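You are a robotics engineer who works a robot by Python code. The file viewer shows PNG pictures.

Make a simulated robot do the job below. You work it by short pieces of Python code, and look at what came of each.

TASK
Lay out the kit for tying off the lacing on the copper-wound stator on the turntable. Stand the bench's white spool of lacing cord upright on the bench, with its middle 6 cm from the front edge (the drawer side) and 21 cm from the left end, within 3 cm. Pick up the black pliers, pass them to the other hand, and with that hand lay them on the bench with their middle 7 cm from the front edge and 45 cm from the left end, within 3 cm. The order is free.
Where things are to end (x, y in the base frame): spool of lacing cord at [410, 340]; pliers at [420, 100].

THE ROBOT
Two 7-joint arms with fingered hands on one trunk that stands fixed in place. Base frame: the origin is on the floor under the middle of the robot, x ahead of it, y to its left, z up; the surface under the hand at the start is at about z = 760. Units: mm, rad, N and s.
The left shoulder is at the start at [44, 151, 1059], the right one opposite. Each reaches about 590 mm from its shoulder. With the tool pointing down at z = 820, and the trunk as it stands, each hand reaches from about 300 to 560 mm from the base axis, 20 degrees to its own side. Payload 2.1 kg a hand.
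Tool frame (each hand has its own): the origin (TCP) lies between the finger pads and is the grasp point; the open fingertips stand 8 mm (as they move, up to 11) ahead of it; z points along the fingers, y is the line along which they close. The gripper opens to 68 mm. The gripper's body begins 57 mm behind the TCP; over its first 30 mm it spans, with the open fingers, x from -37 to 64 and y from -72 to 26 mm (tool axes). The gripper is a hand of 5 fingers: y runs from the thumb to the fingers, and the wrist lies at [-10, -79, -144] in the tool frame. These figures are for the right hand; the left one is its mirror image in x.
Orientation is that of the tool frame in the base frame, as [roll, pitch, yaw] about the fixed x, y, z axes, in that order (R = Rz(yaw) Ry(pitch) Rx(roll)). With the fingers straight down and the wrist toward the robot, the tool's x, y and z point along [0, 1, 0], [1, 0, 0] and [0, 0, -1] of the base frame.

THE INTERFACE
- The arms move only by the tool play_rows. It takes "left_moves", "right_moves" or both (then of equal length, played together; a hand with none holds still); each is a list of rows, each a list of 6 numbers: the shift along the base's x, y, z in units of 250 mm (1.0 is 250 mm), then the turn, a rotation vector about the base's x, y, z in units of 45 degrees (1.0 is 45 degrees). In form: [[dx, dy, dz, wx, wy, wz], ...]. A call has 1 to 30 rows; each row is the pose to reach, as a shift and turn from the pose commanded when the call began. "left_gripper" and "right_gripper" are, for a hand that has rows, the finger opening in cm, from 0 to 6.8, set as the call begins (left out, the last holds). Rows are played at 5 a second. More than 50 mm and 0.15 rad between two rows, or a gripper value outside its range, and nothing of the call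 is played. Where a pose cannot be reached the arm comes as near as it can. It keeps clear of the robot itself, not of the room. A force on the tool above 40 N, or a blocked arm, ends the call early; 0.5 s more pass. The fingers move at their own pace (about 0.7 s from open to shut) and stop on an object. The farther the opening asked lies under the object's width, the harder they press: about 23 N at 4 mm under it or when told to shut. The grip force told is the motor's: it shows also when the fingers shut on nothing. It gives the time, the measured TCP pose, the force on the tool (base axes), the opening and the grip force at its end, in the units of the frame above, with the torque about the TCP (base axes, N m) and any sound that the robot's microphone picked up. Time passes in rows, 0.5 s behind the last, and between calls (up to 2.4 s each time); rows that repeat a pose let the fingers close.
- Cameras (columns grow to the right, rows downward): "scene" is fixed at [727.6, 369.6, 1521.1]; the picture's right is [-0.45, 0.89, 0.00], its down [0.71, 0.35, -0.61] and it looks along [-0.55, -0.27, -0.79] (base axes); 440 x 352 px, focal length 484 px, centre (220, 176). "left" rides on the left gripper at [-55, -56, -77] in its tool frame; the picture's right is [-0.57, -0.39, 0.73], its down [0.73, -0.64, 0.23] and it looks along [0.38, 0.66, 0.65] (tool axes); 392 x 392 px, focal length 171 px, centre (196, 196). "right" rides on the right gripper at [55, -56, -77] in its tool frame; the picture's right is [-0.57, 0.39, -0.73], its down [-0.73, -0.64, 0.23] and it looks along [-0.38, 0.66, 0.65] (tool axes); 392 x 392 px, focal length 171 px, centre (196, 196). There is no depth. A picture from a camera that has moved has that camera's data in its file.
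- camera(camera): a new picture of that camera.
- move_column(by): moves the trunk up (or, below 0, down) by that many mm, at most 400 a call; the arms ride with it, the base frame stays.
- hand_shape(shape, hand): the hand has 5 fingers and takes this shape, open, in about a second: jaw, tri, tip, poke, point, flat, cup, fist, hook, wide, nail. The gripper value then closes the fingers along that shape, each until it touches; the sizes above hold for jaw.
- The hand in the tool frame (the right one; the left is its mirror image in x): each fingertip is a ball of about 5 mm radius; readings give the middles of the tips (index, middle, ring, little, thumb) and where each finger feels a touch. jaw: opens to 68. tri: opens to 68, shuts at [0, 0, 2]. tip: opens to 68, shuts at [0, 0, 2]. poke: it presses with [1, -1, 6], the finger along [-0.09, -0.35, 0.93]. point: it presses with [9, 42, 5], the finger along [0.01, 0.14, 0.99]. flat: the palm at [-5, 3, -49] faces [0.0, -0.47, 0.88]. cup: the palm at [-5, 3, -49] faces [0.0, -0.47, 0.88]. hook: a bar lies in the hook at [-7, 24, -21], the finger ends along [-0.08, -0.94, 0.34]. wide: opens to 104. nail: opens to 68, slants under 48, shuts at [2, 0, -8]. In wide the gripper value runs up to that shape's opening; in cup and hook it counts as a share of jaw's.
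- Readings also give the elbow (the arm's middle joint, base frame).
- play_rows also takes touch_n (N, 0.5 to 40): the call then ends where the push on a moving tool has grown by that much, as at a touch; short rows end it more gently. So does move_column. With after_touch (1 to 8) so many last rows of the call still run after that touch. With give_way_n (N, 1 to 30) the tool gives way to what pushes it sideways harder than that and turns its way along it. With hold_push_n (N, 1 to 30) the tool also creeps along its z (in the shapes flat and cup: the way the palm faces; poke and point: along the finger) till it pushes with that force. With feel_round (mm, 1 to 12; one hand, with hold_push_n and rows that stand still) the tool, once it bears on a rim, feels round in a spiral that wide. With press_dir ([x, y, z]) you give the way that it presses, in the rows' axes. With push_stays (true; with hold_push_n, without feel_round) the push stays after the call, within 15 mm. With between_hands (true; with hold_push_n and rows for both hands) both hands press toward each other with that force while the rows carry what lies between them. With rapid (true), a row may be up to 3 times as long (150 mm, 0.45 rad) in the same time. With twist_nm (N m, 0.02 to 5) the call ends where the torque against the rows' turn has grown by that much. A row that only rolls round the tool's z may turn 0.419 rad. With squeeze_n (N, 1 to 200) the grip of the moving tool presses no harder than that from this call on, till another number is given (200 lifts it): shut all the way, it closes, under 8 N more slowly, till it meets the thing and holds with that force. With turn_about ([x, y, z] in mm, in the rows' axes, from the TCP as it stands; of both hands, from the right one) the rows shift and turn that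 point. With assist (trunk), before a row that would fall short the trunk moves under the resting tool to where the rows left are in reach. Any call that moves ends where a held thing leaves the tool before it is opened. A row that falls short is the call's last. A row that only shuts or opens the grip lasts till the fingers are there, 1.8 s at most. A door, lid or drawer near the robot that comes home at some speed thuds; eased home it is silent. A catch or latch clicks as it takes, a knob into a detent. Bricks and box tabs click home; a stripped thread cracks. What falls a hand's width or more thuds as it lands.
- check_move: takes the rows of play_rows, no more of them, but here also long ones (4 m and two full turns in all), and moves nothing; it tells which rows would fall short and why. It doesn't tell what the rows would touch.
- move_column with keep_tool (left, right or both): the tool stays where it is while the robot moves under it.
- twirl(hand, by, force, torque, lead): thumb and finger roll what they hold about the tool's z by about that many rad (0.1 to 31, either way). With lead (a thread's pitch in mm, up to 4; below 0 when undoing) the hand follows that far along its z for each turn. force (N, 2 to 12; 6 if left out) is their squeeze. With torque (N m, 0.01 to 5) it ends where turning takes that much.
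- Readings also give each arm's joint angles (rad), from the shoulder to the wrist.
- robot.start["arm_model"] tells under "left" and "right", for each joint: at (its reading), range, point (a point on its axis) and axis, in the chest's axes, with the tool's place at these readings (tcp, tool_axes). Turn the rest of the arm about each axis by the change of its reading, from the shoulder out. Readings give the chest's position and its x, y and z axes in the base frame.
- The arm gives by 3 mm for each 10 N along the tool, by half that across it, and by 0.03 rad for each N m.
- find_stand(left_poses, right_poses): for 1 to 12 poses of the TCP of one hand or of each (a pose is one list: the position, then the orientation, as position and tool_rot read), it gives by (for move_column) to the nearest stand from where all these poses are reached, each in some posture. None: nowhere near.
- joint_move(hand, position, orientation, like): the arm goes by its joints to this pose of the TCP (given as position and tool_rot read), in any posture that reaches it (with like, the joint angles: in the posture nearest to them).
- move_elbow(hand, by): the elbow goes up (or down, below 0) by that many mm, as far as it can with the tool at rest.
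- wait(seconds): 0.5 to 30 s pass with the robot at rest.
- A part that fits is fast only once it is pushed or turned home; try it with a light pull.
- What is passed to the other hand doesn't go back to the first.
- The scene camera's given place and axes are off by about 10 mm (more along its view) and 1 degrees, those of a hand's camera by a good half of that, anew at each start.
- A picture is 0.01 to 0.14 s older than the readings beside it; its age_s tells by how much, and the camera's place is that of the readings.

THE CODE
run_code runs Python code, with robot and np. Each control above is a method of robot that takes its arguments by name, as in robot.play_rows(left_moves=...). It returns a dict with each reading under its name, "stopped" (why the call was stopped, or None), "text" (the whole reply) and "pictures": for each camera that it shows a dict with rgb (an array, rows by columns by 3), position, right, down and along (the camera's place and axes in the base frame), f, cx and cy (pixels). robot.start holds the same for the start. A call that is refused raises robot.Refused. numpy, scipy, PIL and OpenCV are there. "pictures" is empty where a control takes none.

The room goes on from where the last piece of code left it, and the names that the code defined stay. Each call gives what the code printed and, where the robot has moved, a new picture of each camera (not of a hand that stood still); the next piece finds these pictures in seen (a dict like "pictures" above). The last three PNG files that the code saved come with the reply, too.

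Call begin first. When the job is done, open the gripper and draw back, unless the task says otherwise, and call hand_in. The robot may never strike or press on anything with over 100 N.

Request:
begin()

```text
The code runs in /workdir/runs/start0.
clock: 0.0
left_position: [296.2, 293.4, 1007.2]
left_tool_rot: [3.142, 0.001, 1.57]
left_wrist_force: [0.3, -0.4, -0.1]
left_wrist_torque: [0.02, 0.03, 0.03]
left_width: 67.7
left_grasp_force: 0.1
left_shape: jaw
left_fingertips: [[-4.0, 37.8, 1.6], [7.0, 39.3, 3.4], [17.9, 38.6, 0.4], [28.8, 36.8, -12.5], [0.2, -38.5, 1.2]]
left_joint angles: [0.101, 1.365, 0.635, 2.159, 1.417, -1.637, 0.457]
left_elbow: [61.3, 367.5, 1028.0]
right_position: [357.6, 16.6, 1039.8]
right_tool_rot: [-3.14, 0.001, 1.57]
right_wrist_force: [0.4, -0.2, 0.8]
right_wrist_torque: [-0.01, -0.02, -0.01]
right_width: 67.9
right_grasp_force: 0.0
right_shape: jaw
right_fingertips: [[4.0, 38.0, 2.2], [-7.1, 38.7, 3.1], [-17.9, 38.9, 0.5], [-28.2, 37.4, -11.8], [0.8, -39.1, 0.9]]
right_joint angles: [1.902, 0.267, -1.251, 1.777, -1.943, 1.834, -1.745]
right_elbow: [255.5, -186.4, 1115.4]
trunk travel left (down, up): [-300.0, 604.0]
chest position: [29.7, 1.8, 1061.0]
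chest axes: [[0.9938, -0.0002, -0.1115], [0.0, 1.0, -0.0018], [0.1115, 0.0018, 0.9938]]
at 0 s; pictures: scene, right, left
```

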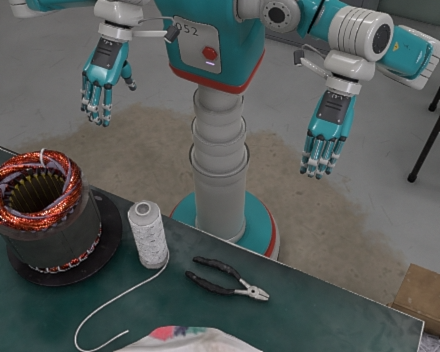

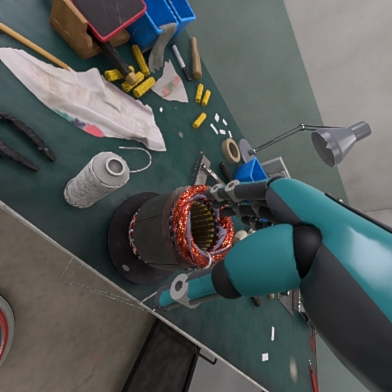

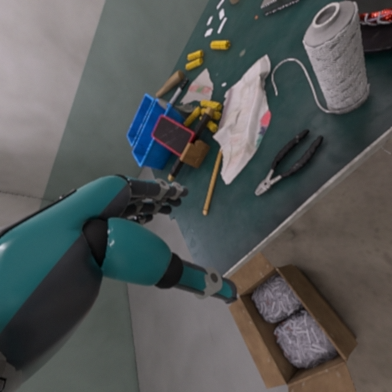

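```python
from PIL import Image
import numpy as np
def save(p,name,scale=3,crop=None):
    im=Image.fromarray(np.asarray(p['rgb']).astype(np.uint8))
    if crop: im=im.crop(crop)
    im=im.resize((im.width*scale,im.height*scale),Image.LANCZOS)
    im.save(name)
st=robot.start
for k,p in st['pictures'].items():
    print(k,{a:(np.round(b,3).tolist() if a!='rgb' else b.shape) for a,b in p.items() if a not in ('path','file')})
    save(p,k+'.png')
print(st.keys())
print(st['arm_model'])
```

```text
scene {'position': [727.6, 369.6, 1521.1], 'right': [-0.447, 0.894, 0.0], 'down': [0.706, 0.353, -0.615], 'along': [-0.55, -0.275, -0.789], 'f': 483.6, 'cx': 220.0, 'cy': 176.0, 'age_s': 0.064, 'rgb': (352, 440, 3)}
right {'position': [302.4, 71.5, 1115.2], 'right': [0.387, -0.566, 0.728], 'down': [-0.641, -0.733, -0.229], 'along': [0.663, -0.378, -0.647], 'f': 171.0, 'cx': 196.0, 'cy': 196.0, 'age_s': 0.036, 'rgb': (392, 392, 3)}
left {'position': [237.7, 238.4, 1081.6], 'right': [-0.388, -0.566, -0.727], 'down': [-0.641, 0.733, -0.229], 'along': [0.663, 0.377, -0.647], 'f': 171.0, 'cx': 196.0, 'cy': 196.0, 'age_s': 0.027, 'rgb': (392, 392, 3)}
dict_keys(['stopped', 'text', 'clock', 'left_position', 'left_tool_rot', 'left_wrist_force', 'left_wrist_torque', 'left_width', 'left_grasp_force', 'left_shape', 'left_fingertips', 'left_joint angles', 'left_elbow', 'right_position', 'right_tool_rot', 'right_wrist_force', 'right_wrist_torque', 'right_width', 'right_grasp_force', 'right_shape', 'right_fingertips', 'right_joint angles', 'right_elbow', 'trunk travel left (down, up)', 'chest position', 'chest axes', 'pictures', 'arm_model'])
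{'left': {'at': [0.10193, 1.36415, 0.63495, 2.15897, 1.41686, -1.63694, 0.4578], 'range': [[-1.15192, 2.96706], [-0.40143, 2.56563], [-2.56563, 2.56563], [0.03491, 2.51327], [-2.86234, 2.86234], [-2.00713, 2.00713], [-3.00197, 3.00197]], 'point': [[15.8, 89.8, 0.1], [15.7, 148.9, 0.2], [17.2, 213.1, -13.1], [39.2, 365.8, -27.2], [88.9, 359.6, 20.7], [171.6, 298.9, 111.6], [209.5, 299.0, 71.8]], 'axis': [[0.0002, -1.0, -0.0018], [0.9944, 0.0, 0.1058], [-0.0215, -0.9791, 0.2023], [0.6731, -0.1638, -0.7211], [-0.603, 0.4429, -0.6635], [-0.3198, -0.8962, -0.3075], [-0.6894, -0.0025, 0.7244]], 'slides': [False, False, False, False, False, False, False], 'tcp': [266.8, 289.5, -22.2], 'tool_axes': [[-0.0004, 1.0, 0.0031], [0.9934, 0.0001, 0.1146], [0.1146, 0.0031, -0.9934]]}, 'right': {'at': [1.90206, 0.26616, -1.25175, 1.77657, -1.94325, 1.83399, -1.7455], 'range': [[-1.15192, 2.96706], [-0.40143, 2.56563], [-2.56563, 2.56563], [0.03491, 2.51327], [-2.86234, 2.86234], [-2.00713, 2.00713], [-3.00197, 3.00197]], 'point': [[15.8, -93.6, -0.3], [15.8, -152.8, -0.4], [75.5, -170.0, 20.4], [218.2, -187.1, 78.5], [237.8, -127.6, 108.1], [230.1, 2.6, 150.3], [267.9, 2.7, 110.4]], 'axis': [[0.0002, -1.0, -0.0018], [0.329, 0.0018, -0.9443], [0.9111, -0.2635, 0.3169], [-0.3902, -0.3042, 0.869], [-0.0565, 0.95, 0.3072], [-0.714, 0.1766, -0.6775], [0.6886, 0.0016, -0.7252]], 'slides': [False, False, False, False, False, False, False], 'tcp': [325.1, 12.9, 16.4], 'tool_axes': [[0.001, 1.0, 0.0032], [0.9935, -0.0014, 0.1135], [0.1135, 0.003, -0.9935]]}}
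at 0 s; pictures: scene.png, right.png, left.png
```

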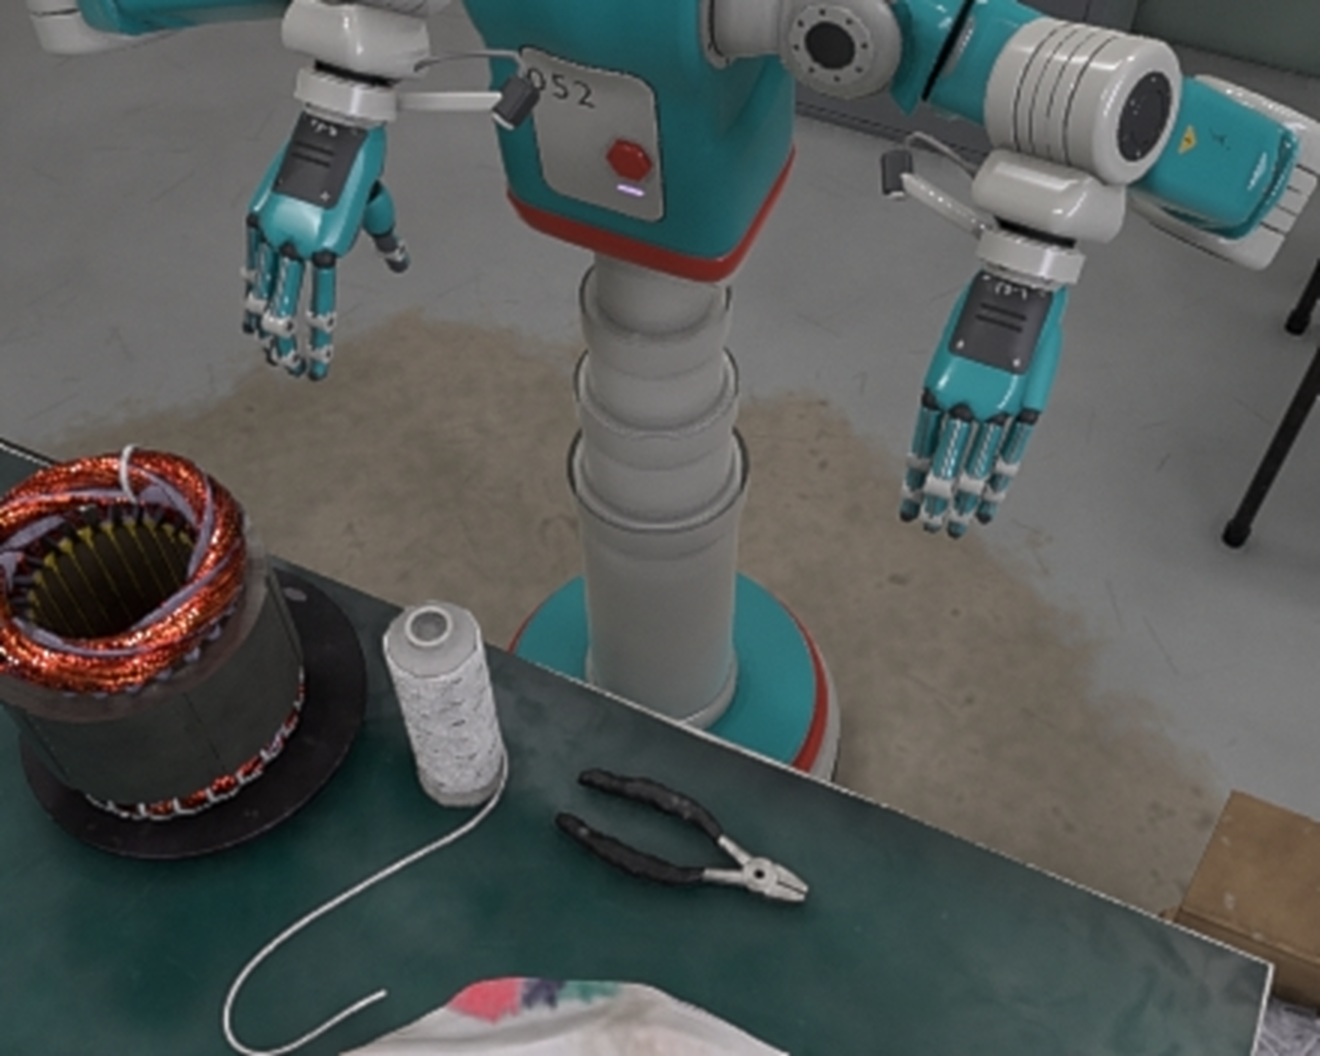

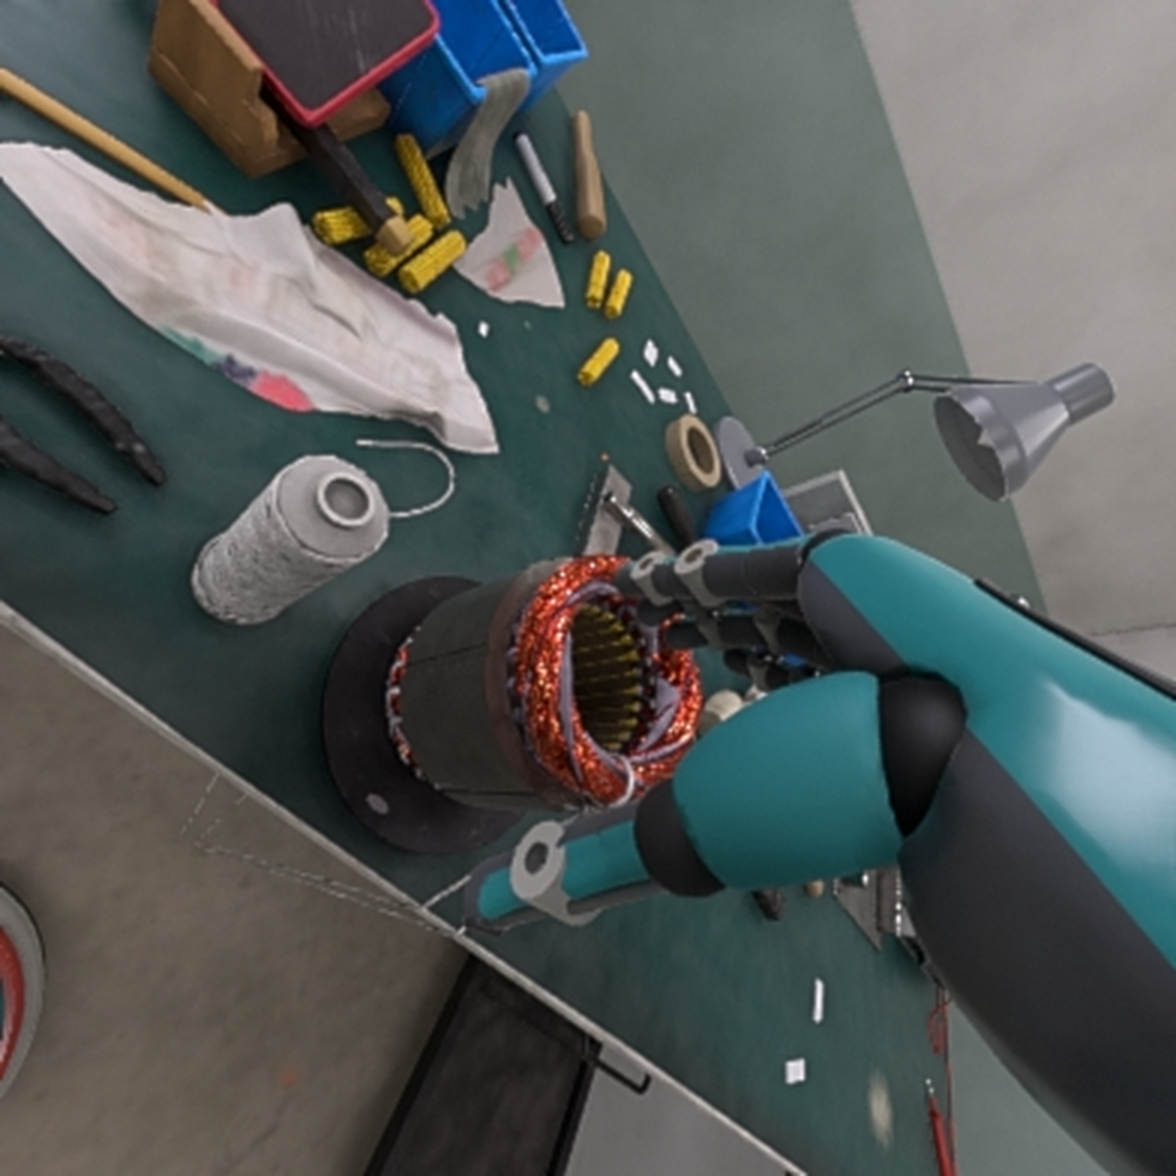

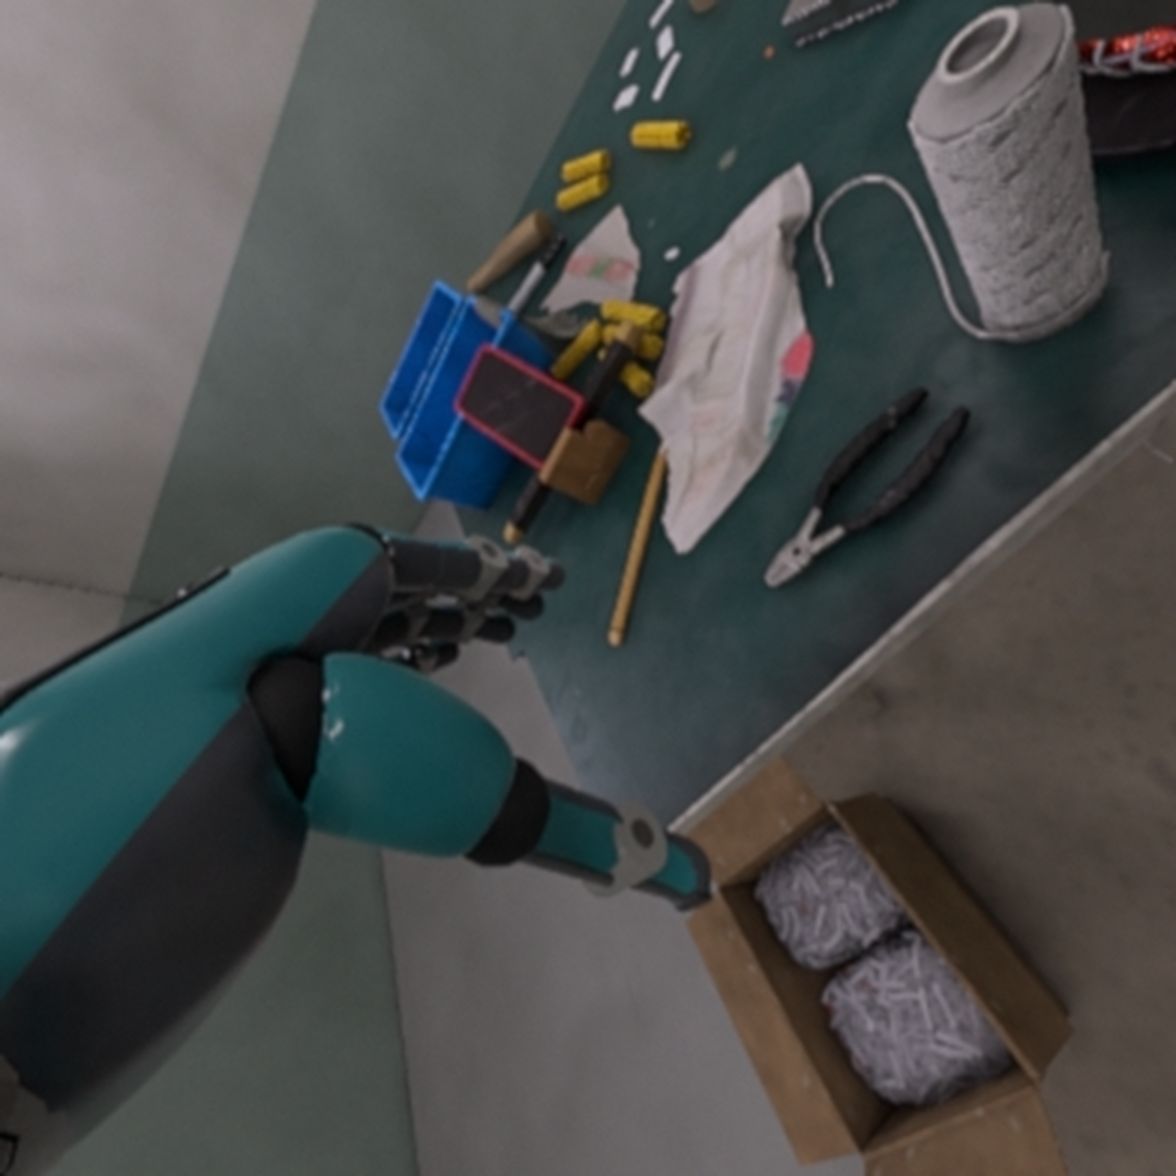

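```python
from scipy.spatial.transform import Rotation as Rot
def ray(p,u,v):
    d=np.array(p['along'])+np.array(p['right'])*(u-p['cx'])/p['f']+np.array(p['down'])*(v-p['cy'])/p['f']
    return np.array(p['position'],float),d/np.linalg.norm(d)
def onz(p,u,v,z=760):
    o,d=ray(p,u,v); return o+d*(z-o[2])/d[2]
def proj(p,X):
    d=np.array(X,float)-np.array(p['position'])
    a=d@np.array(p['along'])
    return np.array([p['cx']+p['f']*(d@np.array(p['right']))/a,p['cy']+p['f']*(d@np.array(p['down']))/a])
def tri(obs):
    A=np.zeros((3,3));b=np.zeros(3);rs=[]
    for p,u,v in obs:
        o,d=ray(p,u,v);M=np.eye(3)-np.outer(d,d);A+=M;b+=M@o;rs.append((o,M))
    X=np.linalg.solve(A,b)
    return np.round(X,1),[round(float(np.linalg.norm(M@(X-o))),1) for o,M in rs]
P0=st['pictures'];S=P0['scene'];L=P0['left'];R=P0['right']
np.set_printoptions(precision=1,suppress=True)
def t3(s=None,l=None,r=None,P=P0):
    obs=[]
    for k,q in (('scene',s),('left',l),('right',r)):
        if q: obs.append((P[k],q[0]/3,q[1]/3))
    return tri(obs)
print('spool top',t3((428,624),(978,45),(343,497)))
print('pl tip',t3((806,892),(770,580)))
print('pl pivot',t3((759,873),(797,550)))
print('handle near robot',t3((581,777),(966,409),(115,510)))
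print('handle far',t3((558,820),(925,392),(162,483)))
print('cord end',t3((385,993),(830,286),(358,442)))
print('corner',t3((1272,965),(672,828)))
for n,(u,v) in dict(corner=(1272,965),e1=(800,772),e2=(400,608),e3=(0,440),left_e=(1256,1050),tip=(806,892),piv=(759,873),h1=(581,777),h2=(558,820),spoolbase=(462,775),cord=(385,993),cord2=(228,1020),tt1=(365,690),tt2=(170,857),tt3=(22,760),rag=(500,980),rag2=(640,985),rag3=(790,1055)).items():
    print(n,onz(S,u/3,v/3))
for n,(u,v) in dict(corner=(672,828),e=(1176,385),tip=(770,580),piv=(797,550),h1=(966,409),h2=(925,392),stick=(615,640),rag=(682,552),rag2=(812,345),rag3=(802,165)).items():
    print('L',n,onz(L,u/3,v/3))
for n,(u,v) in dict(e=(0,603),e2=(800,1170),h1=(115,510),h2=(162,483),tt=(322,720),tt2=(440,577),tt3=(430,853)).items():
    print('R',n,onz(R,u/3,v/3))
```

```text
spool top (array([420.4,  84. , 917.4]), [6.1, 9.6, 8.8])
pl tip (array([406.9, 293.1, 795.5]), [2.5, 2.5])
pl pivot (array([407.8, 267.8, 795.8]), [1.0, 1.0])
handle near robot (array([401.1, 149.4, 781.8]), [7.9, 8.3, 13.0])
handle far (array([428.5, 150. , 779.1]), [7.2, 7.9, 12.3])
cord end (array([550.7, 113.9, 771.2]), [6.0, 7.3, 11.7])
corner (array([338.2, 504.5, 759.6]), [32.1, 32.1])
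corner [316.7 532.7 760. ]
e1 [323.  259.4 760. ]
e2 [329.1 -14.9 760. ]
e3 [ 333.4 -342.5  760. ]
left_e [366.2 535.  760. ]
tip [390.4 291.9 760. ]
piv [391.8 263.8 760. ]
h1 [383.5 145.8 760. ]
h2 [413.7 147.1 760. ]
spoolbase [413.5  82.6 760. ]
cord [543.1 113.8 760. ]
cord2 [592.2  47.8 760. ]
tt1 [390.2  -0.8 760. ]
tt2 [531.8 -37.9 760. ]
tt3 [ 521.3 -155.3  760. ]
rag [509.7 164.9 760. ]
rag2 [478.6 233.2 760. ]
rag3 [476.8 319.5 760. ]
L corner [348.  469.3 760. ]
L e [346.9 108.3 760. ]
L tip [428.6 297.2 760. ]
L piv [429.4 270.3 760. ]
L h1 [412.8 152.1 760. ]
L h2 [440.1 153.1 760. ]
L stick [499.7 429.7 760. ]
L rag [505.6 331.8 760. ]
L rag2 [537.1 156.8 760. ]
L rag3 [672.4  42.7 760. ]
R e [350.1 131.1 760. ]
R e2 [ 358.4 -775.   760. ]
R h1 [414.  142.3 760. ]
R h2 [441.7 143.  760. ]
R tt [399.8 -18.  760. ]
R tt2 [537.9 -11.4 760. ]
R tt3 [ 378.6 -137.5  760. ]
at 0 s; pictures: none, as the robot has not moved
```

```python
import json,time
state=dict(st)
def upd(r):
    for k,v in r.items():
        if k not in('pictures','text'): state[k]=v
    return r
def pose(h):
    return np.array(state[h+'_position'],float),Rot.from_euler('xyz',state[h+'_tool_rot'])
def RM(y,z):
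    y=np.array(y,float);z=np.array(z,float);z/=np.linalg.norm(z);y=y-z*(y@z);y/=np.linalg.norm(y)
    return Rot.from_matrix(np.c_[np.cross(y,z),y,z])
DOWN=RM([1,0,0],[0,0,-1])
def rz(a): return Rot.from_euler('z',a,degrees=True)
def rx(a): return Rot.from_euler('x',a,degrees=True)
def ry(a): return Rot.from_euler('y',a,degrees=True)
def mkrows(h,p=None,R=None,step=25,astep=0.1,n=None,hold=0,ease=True):
    p0,R0=pose(h)
    d=np.zeros(3) if p is None else np.array(p,float)-p0
    w=np.zeros(3) if R is None else (R*R0.inv()).as_rotvec()
    if n is None:
        n=max(np.linalg.norm(d)/step,np.linalg.norm(w)/astep)
        n=int(max(1,np.ceil(n*(1.3 if ease else 1))))
    ts=np.arange(1,n+1)/n
    if ease: ts=0.5*ts+0.5*(0.5-0.5*np.cos(np.pi*ts))
    rows=[list(map(float,np.r_[d*t/250,w*t/(np.pi/4)])) for t in ts]
    return rows+[rows[-1]]*hold
def brief(r,hs=('left','right')):
    print('t',r.get('clock'),'stopped:',r.get('stopped'))
    for h in hs:
        if h+'_position' in r:
            print(' ',h,'p',r[h+'_position'],'rot',r[h+'_tool_rot'],'F',r[h+'_wrist_force'],'T',r[h+'_wrist_torque'],'w',r[h+'_width'],'g',r[h+'_grasp_force'],'elb',r[h+'_elbow'])
    known=('clock','left_','right_','trunk','chest')
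    for l in r['text'].split('\n'):
        if not l.startswith(known) or 'touch' in l: print('   |',l)
def go(h,p=None,R=None,grip=None,step=25,astep=0.1,n=None,hold=0,ease=True,quiet=False,**kw):
    rows=mkrows(h,p,R,step,astep,n,hold,ease)
    a={h+'_moves':rows}
    if grip is not None: a[h+'_gripper']=grip
    r=upd(robot.play_rows(**a,**kw))
    if not quiet: brief(r,(h,))
    return r
def chk(h,p=None,R=None,**k):
    r=robot.check_move(**{h+'_moves':mkrows(h,p,R,**k)}); print(h,p,'->',r['text']); return r
chk('right',[300,-200,1060],DOWN)
chk('left',[380,240,900],DOWN)
chk('left',[430,85,950],DOWN)
```

```text
right [300, -200, 1060] -> every row is in reach
right fingertips at the last pose, as now bent (base frame): [[337.0, -197.0, 1058.0], [337.0, -208.0, 1057.0], [337.0, -219.0, 1060.0], [335.0, -229.0, 1072.0], [260.0, -201.0, 1059.0]]
left [380, 240, 900] -> every row is in reach
left fingertips at the last pose, as now bent (base frame): [[415.0, 235.0, 898.0], [416.0, 246.0, 897.0], [416.0, 257.0, 900.0], [414.0, 267.0, 912.0], [338.0, 239.0, 899.0]]
left [430, 85, 950] -> every row is in reach
left fingertips at the last pose, as now bent (base frame): [[465.0, 80.0, 948.0], [466.0, 91.0, 947.0], [466.0, 102.0, 950.0], [464.0, 112.0, 962.0], [388.0, 84.0, 949.0]]
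at 0 s; pictures: scene
```

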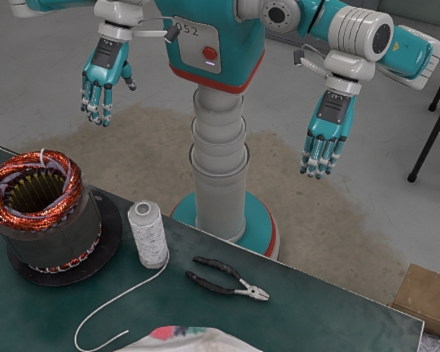

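```python
print('stator top',t3((110,572),None,(610,680)))
print('cord loop on top',t3((130,447),None,(632,780)))
views=[]
def keep(r):
    views.append({k:dict(v) for k,v in r['pictures'].items()}); views[-1]['state']=dict(state); return len(views)-1
keep(st)
r=go('right',[300,-200,1060],DOWN,hold=2); print(keep(r), r['pictures'].keys())
r=go('left',[360,240,880],DOWN,hold=2); print(keep(r), r['pictures'].keys())
save(r['pictures']['left'],'left.png'); save(r['pictures']['scene'],'scene.png')
```

```text
stator top (array([462.7, -77.7, 927.1]), [2.8, 2.8])
cord loop on top (array([409.8, -93.8, 957.7]), [0.4, 0.4])
t 3.5 stopped: None
  right p [299.6, -202.5, 1059.9] rot [-3.138, 0.003, 1.57] F [0.1, 0.0, -0.1] T [-0.01, -0.02, 0.0] w 67.9 g 0.1 elb [122.8, -352.5, 1092.9]
   | right joints allow a turn about the tool's z of: [2.443, -0.524]
1 dict_keys([])
t 6.4 stopped: None
  left p [359.3, 241.3, 880.6] rot [3.137, 0.0, 1.572] F [-0.4, 0.3, 1.3] T [-0.01, -0.02, 0.04] w 67.7 g 0.2 elb [121.7, 350.5, 1114.2]
   | left joints allow a turn about the tool's z of: [0.175, -2.269]
2 dict_keys([])
Traceback (most recent call last):
  File "code4", line 10, in <module>
    save(r['pictures']['left'],'left.png'); save(r['pictures']['scene'],'scene.png')
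         ~~~~~~~~~~~~~^^^^^^^^
KeyError: 'left'
at 6 s; pictures: scene, right, left
```

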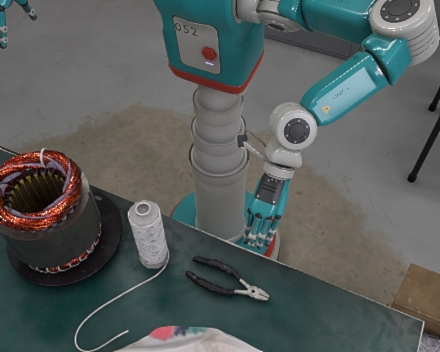

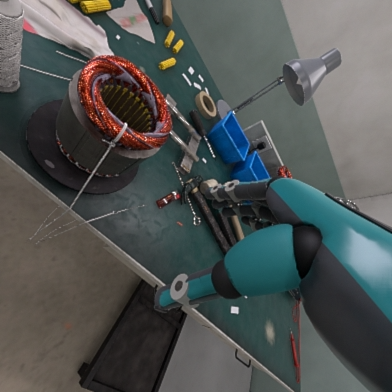

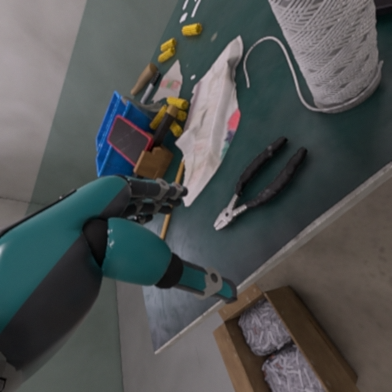

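```python
views=[]
def snap(*cams):
    d={}
    for c in cams:
        r=robot.camera(camera=c); d[c]=r['pictures'][c]
    d['state']=dict(state); views.append(d); print('view',len(views)-1); return d
views.append(dict(P0,state=dict(st)))
V=snap('left','right','scene')
save(V['left'],'left.png',4,(150,0,392,300)); save(V['right'],'right.png',4,(0,20,250,270)); save(V['scene'],'scene.png',4,(0,100,300,352))
for k in('left','right'): print({a:b for a,b in V[k].items() if a!='rgb'})
```

```text
view 1
{'position': array([302.7, 186.3, 957.4]), 'right': array([-0.4, -0.6, -0.7]), 'down': array([-0.6,  0.7, -0.2]), 'along': array([ 0.7,  0.4, -0.6]), 'f': 171.0, 'cx': 196.0, 'cy': 196.0, 'age_s': 0.032}
{'position': array([ 246.4, -147.1, 1135.4]), 'right': array([ 0.4, -0.6,  0.7]), 'down': array([-0.6, -0.7, -0.2]), 'along': array([ 0.7, -0.4, -0.6]), 'f': 171.0, 'cx': 196.0, 'cy': 196.0, 'age_s': 0.042}
at 6 s; pictures: left.png, right.png, scene.png
```

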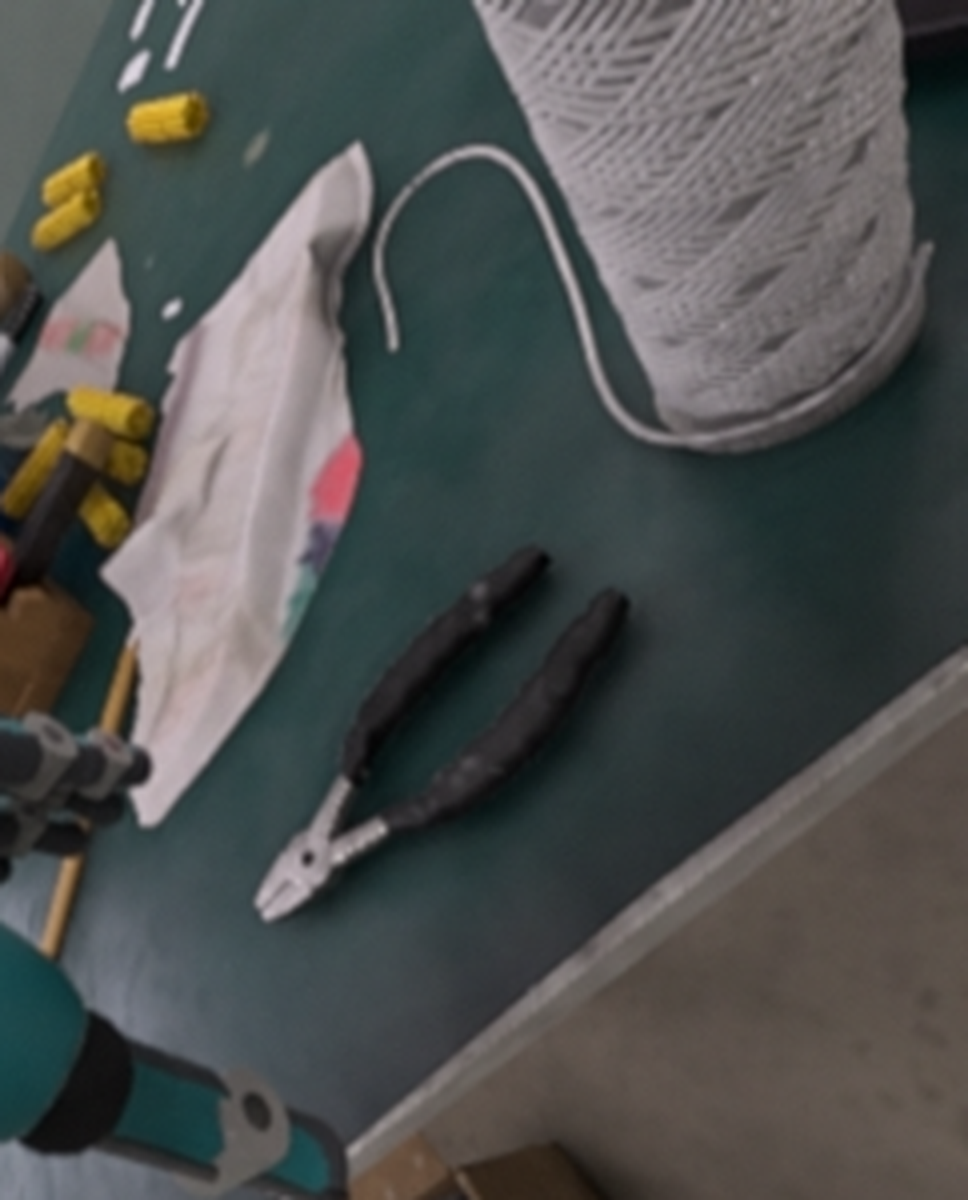

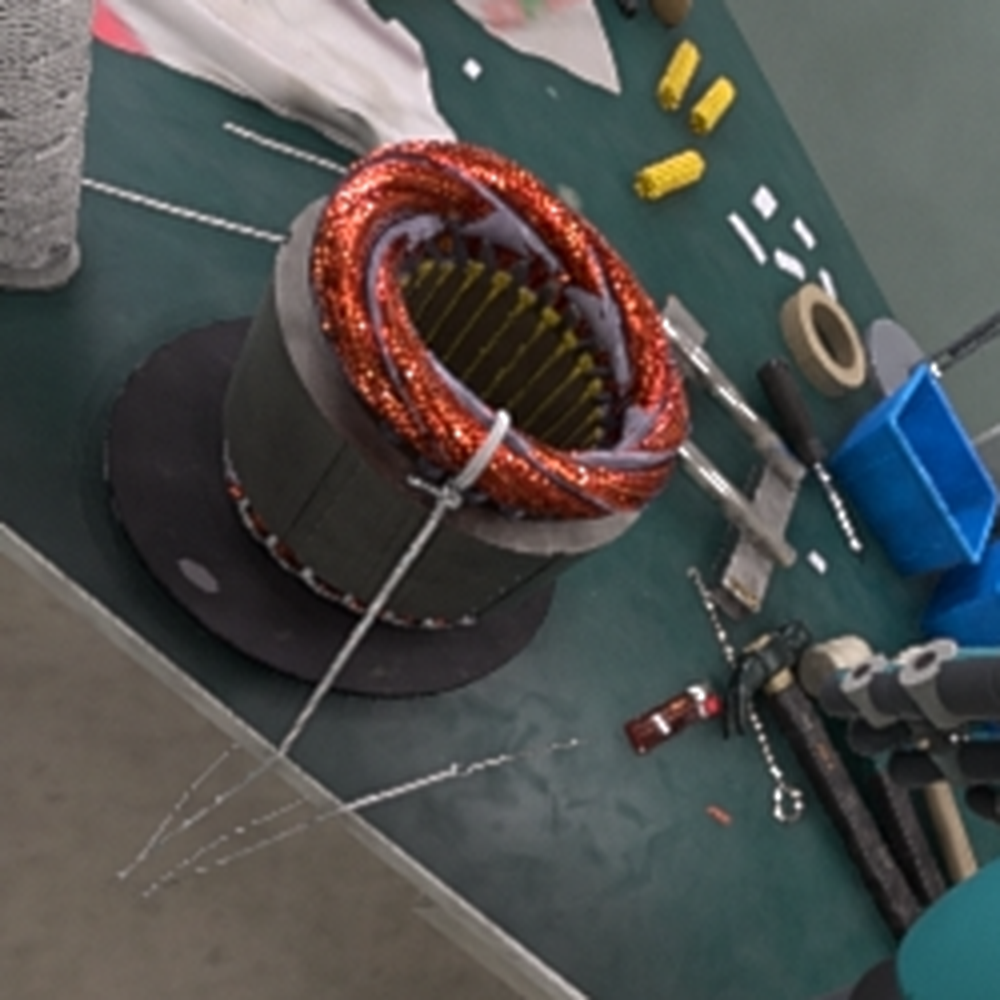

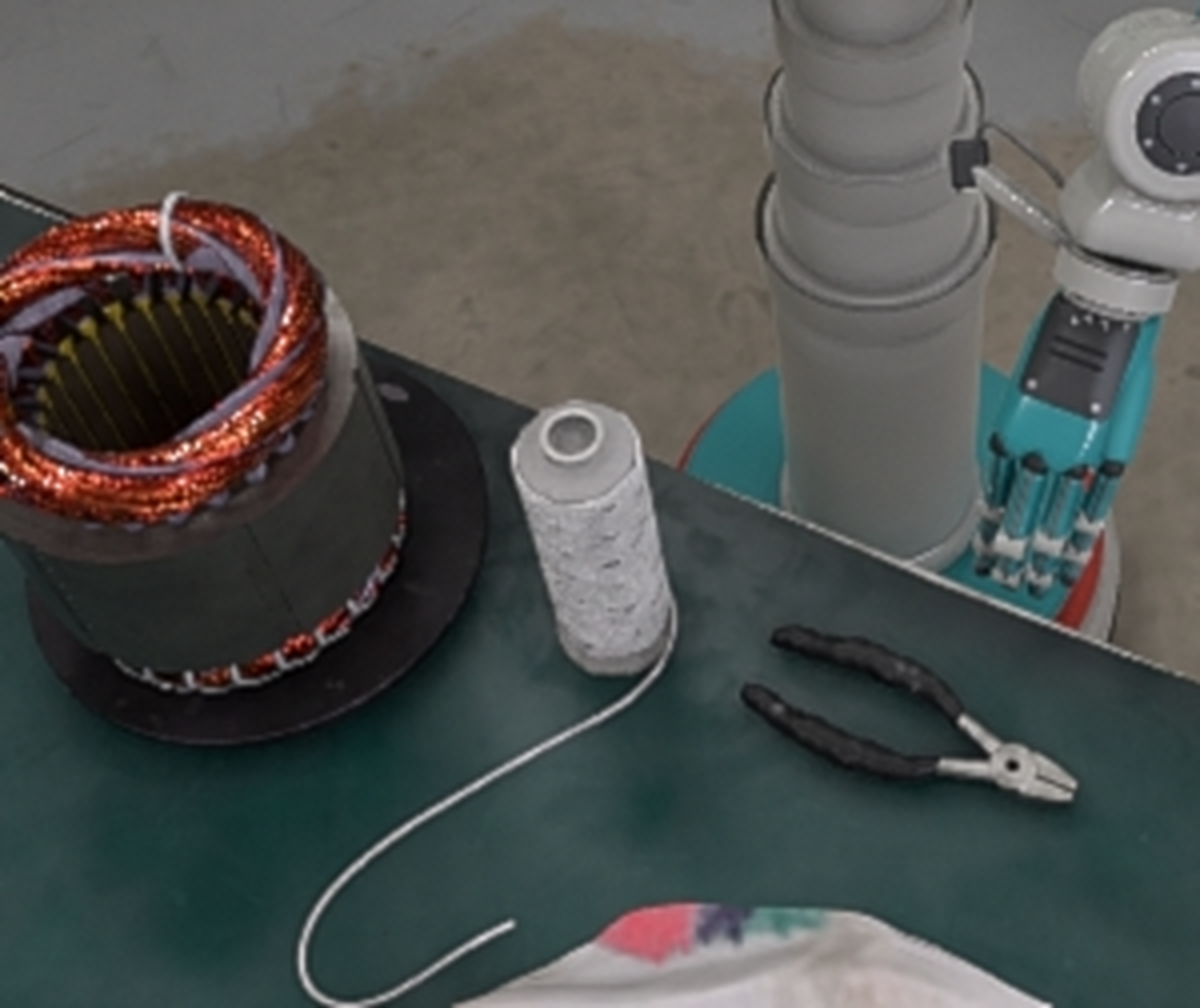

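```python
import cv2
R0=views[0]['right'];R1=views[1]['right'];L0=views[0]['left'];L1=views[1]['left']
print('apex',tri([(R0,185/3,835/3),(R1,120/4,20+878/4)]),tri([(R0,205/3,850/3),(R1,145/4,20+895/4)]))
print('loop',tri([(R0,630/3,762/3),(R1,503/4,20+415/4)]))
print('tt mark',tri([(R0,377/3,803/3),(R1,197/4,20+575/4)]))
for n,a,b in [('tip',(770,580),(262,915)),('pivot',(797,550),(307,858)),('h1',(966,409),(622,596)),('h2',(925,392),(543,553)),('cord',(830,286),(394,350)),('rag',(682,552),(148,826))]:
    print(n,tri([(L0,a[0]/3,a[1]/3),(L1,150+b[0]/4,b[1]/4)]))
def ortho(p,x0,x1,y0,y1,z=760,s=3,grid=20):
    # picture: up=+x, left=+y
    xs=np.arange(x1,x0,-1/s);ys=np.arange(y1,y0,-1/s)
    X,Y=np.meshgrid(xs,ys,indexing='ij')
    D=np.stack([X,Y,np.full_like(X,z)],-1)-np.array(p['position'])
    a=D@np.array(p['along']);a=np.where(a>1,a,1e-3)
    u=p['cx']+p['f']*(D@np.array(p['right']))/a-0.5;v=p['cy']+p['f']*(D@np.array(p['down']))/a-0.5
    im=cv2.remap(np.asarray(p['rgb']).astype(np.uint8),u.astype(np.float32),v.astype(np.float32),cv2.INTER_CUBIC)
    im=np.clip(255*(im/255.)**0.7,0,255).astype(np.uint8)
    ov=im.copy()
    for x in range(int(np.ceil(x0/grid)*grid),int(x1),grid):
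        r_=int((x1-x)*s);cv2.line(ov,(0,r_),(im.shape[1],r_),(255,255,0),1);cv2.putText(im,str(x),(2,r_-2),0,0.4,(255,255,0),1);cv2.putText(ov,str(x),(2,r_-2),0,0.4,(255,255,0),1)
    for y in range(int(np.ceil(y0/grid)*grid),int(y1),grid):
        c=int((y1-y)*s);cv2.line(ov,(c,0),(c,im.shape[0]),(255,255,0),1);cv2.putText(im,str(y),(c+2,12),0,0.4,(255,255,0),1);cv2.putText(ov,str(y),(c+2,12),0,0.4,(255,255,0),1)
    return cv2.addWeighted(ov,0.3,im,0.7,0)
Image.fromarray(ortho(L1,330,520,30,370,766,s=3.5)).save('o1.png')
Image.fromarray(ortho(R0,330,620,-180,230,760,s=3)).save('o2.png')
Image.fromarray(ortho(views[1]['scene'],300,620,-150,550,760,s=2)).save('o3.png')
```

```text
apex (array([ 341.5, -160.3,   36.2]), [1.4, 1.4]) (array([ 337.8, -189.5,   78.1]), [1.2, 1.2])
loop (array([ 429.4, -108.9,  935.8]), [1.4, 1.4])
tt mark (array([378.3, -75.7, 775.5]), [0.6, 0.6])
tip (array([421.7, 294.9, 772.1]), [0.2, 0.2])
pivot (array([424.5, 269.3, 769.9]), [0.9, 0.9])
h1 (array([416.5, 150.4, 754.8]), [0.8, 0.8])
h2 (array([437.7, 153.7, 766.2]), [1.5, 1.5])
cord (array([555.4, 118.1, 765.1]), [1.2, 1.2])
rag (array([509.9, 332.6, 756.4]), [1.1, 1.1])
at 6 s; pictures: o1.png, o2.png, o3.png
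```

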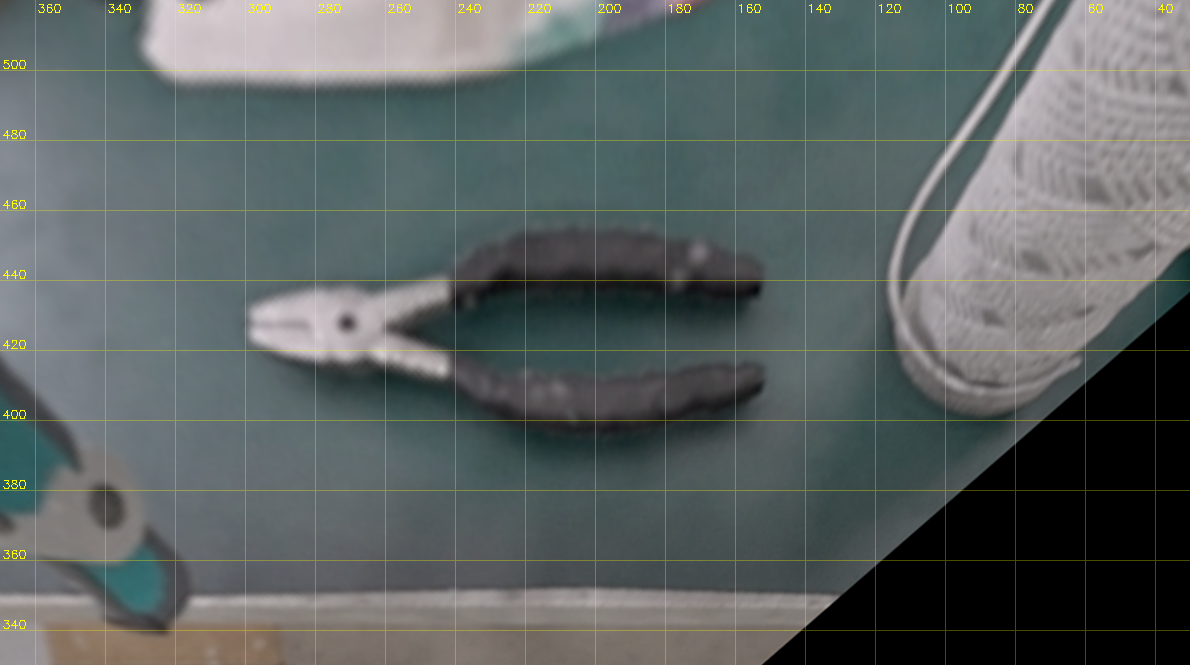

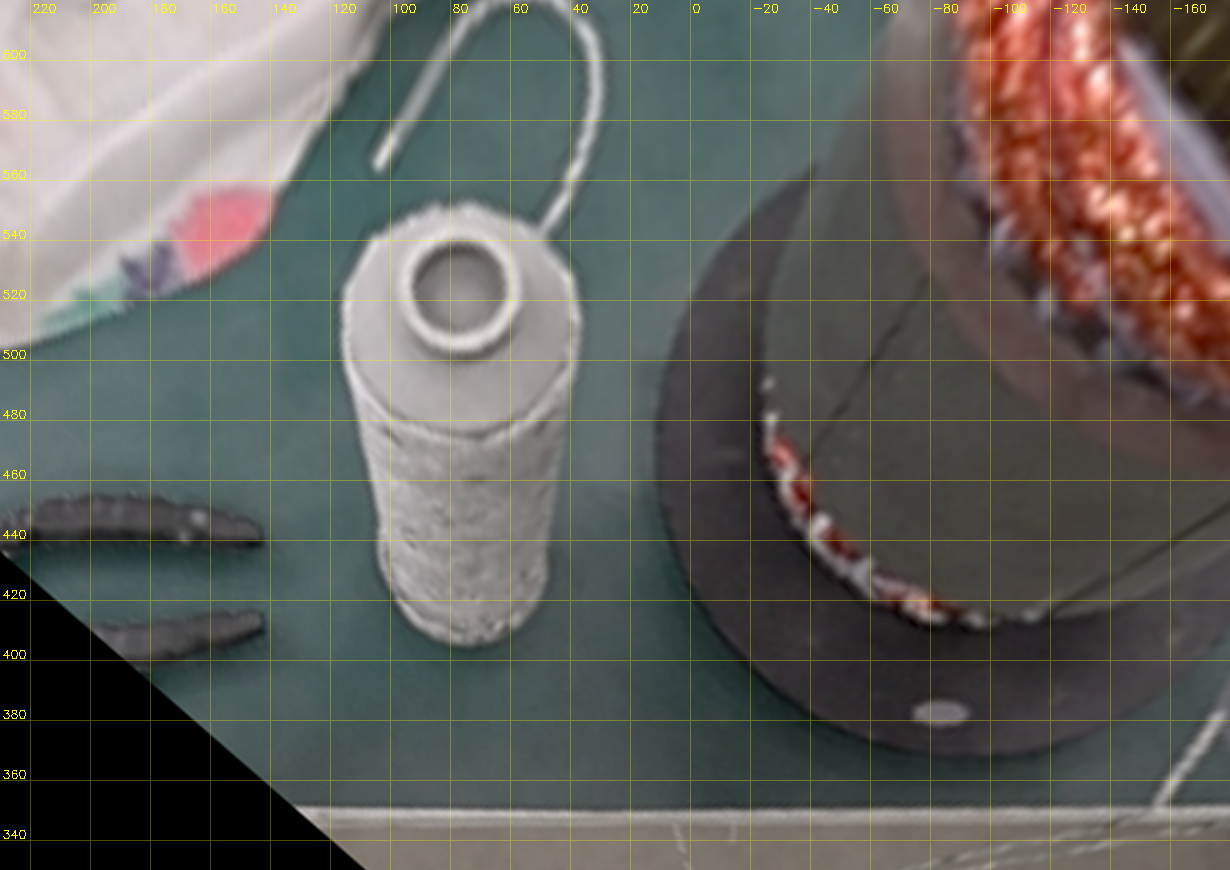

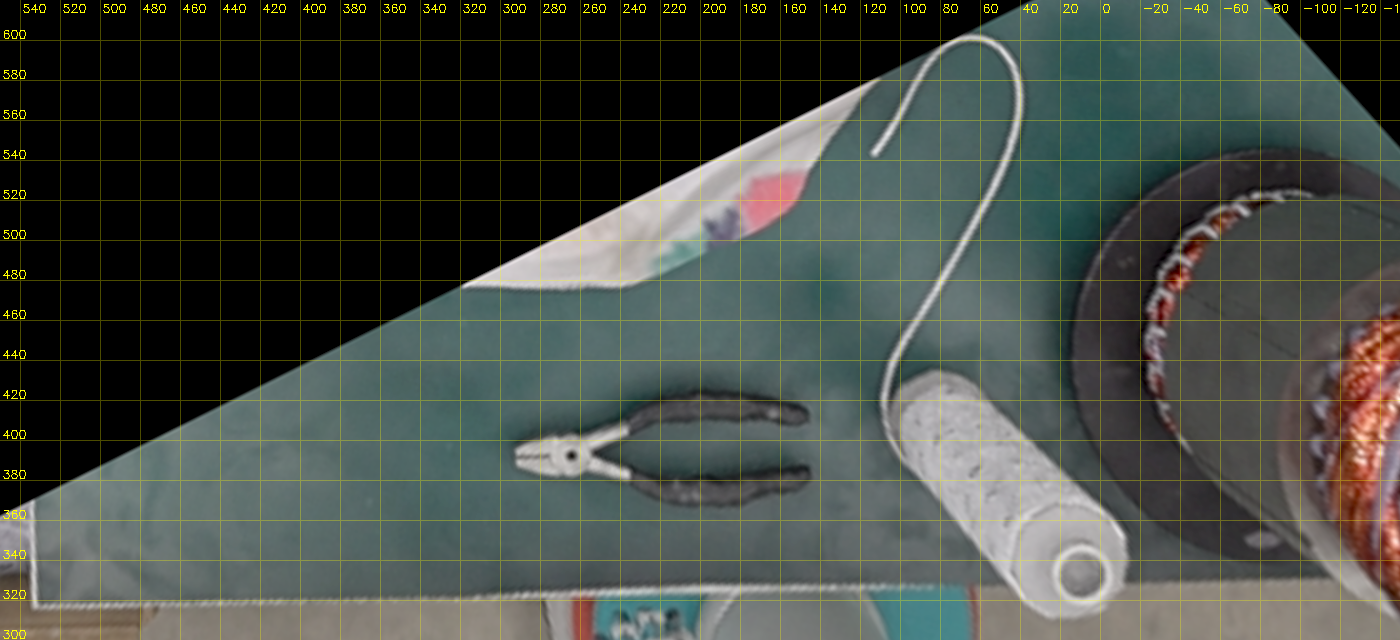

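```python
def tips(h,s=None):
    s=s or state
    p=np.array(s[h+'_position']);Rr=Rot.from_euler('xyz',s[h+'_tool_rot'])
    return p+Rr.apply(np.array(s[h+'_fingertips']))
def overlay(p,pts,name,scale=4,crop=None,rad=None):
    im=Image.fromarray(np.asarray(p['rgb']).astype(np.uint8))
    crop=crop or (0,0,im.width,im.height)
    im=im.crop(crop);im=np.array(im.resize((im.width*scale,im.height*scale),Image.LANCZOS))
    im=np.clip(255*(im/255.)**0.75,0,255).astype(np.uint8)
    for X in pts:
        u,v=proj(p,X);d=(np.array(X)-p['position'])@np.array(p['along'])
        if d<5: continue
        c=(int(round((u-crop[0])*scale)),int(round((v-crop[1])*scale)))
        cv2.circle(im,c,int(rad*p['f']/d*scale) if rad else 2,(255,0,255),1)
    Image.fromarray(im).save(name)
r=go('left',[370,260,900],rz(-45)*DOWN,hold=2); V=snap('left','scene'); save(V['left'],'a.png')
r=go('left',[380,230,920],rz(-80)*DOWN,hold=2); V=snap('left','scene'); save(V['left'],'b.png')
overlay(V['left'],tips('left'),'c.png',5,(120,160,280,330),rad=5)
```

```text
t 9.0 stopped: None
  left p [369.8, 259.7, 900.0] rot [-3.139, 0.001, 0.784] F [-0.1, 0.4, -0.6] T [0.0, -0.02, 0.04] w 67.7 g 0.1 elb [124.3, 350.7, 1100.4]
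   | left joints allow a turn about the tool's z of: [1.222, -0.349]
view 2
t 11.1 stopped: None
  left p [380.0, 229.1, 920.4] rot [3.141, 0.0, 0.179] F [-1.0, 0.2, 0.0] T [0.0, -0.01, 0.01] w 67.7 g 0.0 elb [173.0, 324.8, 1103.1]
   | left joints allow a turn about the tool's z of: [0.698, -1.047]
view 3
at 11 s; pictures: scene, left, a.png, b.png, c.png
```

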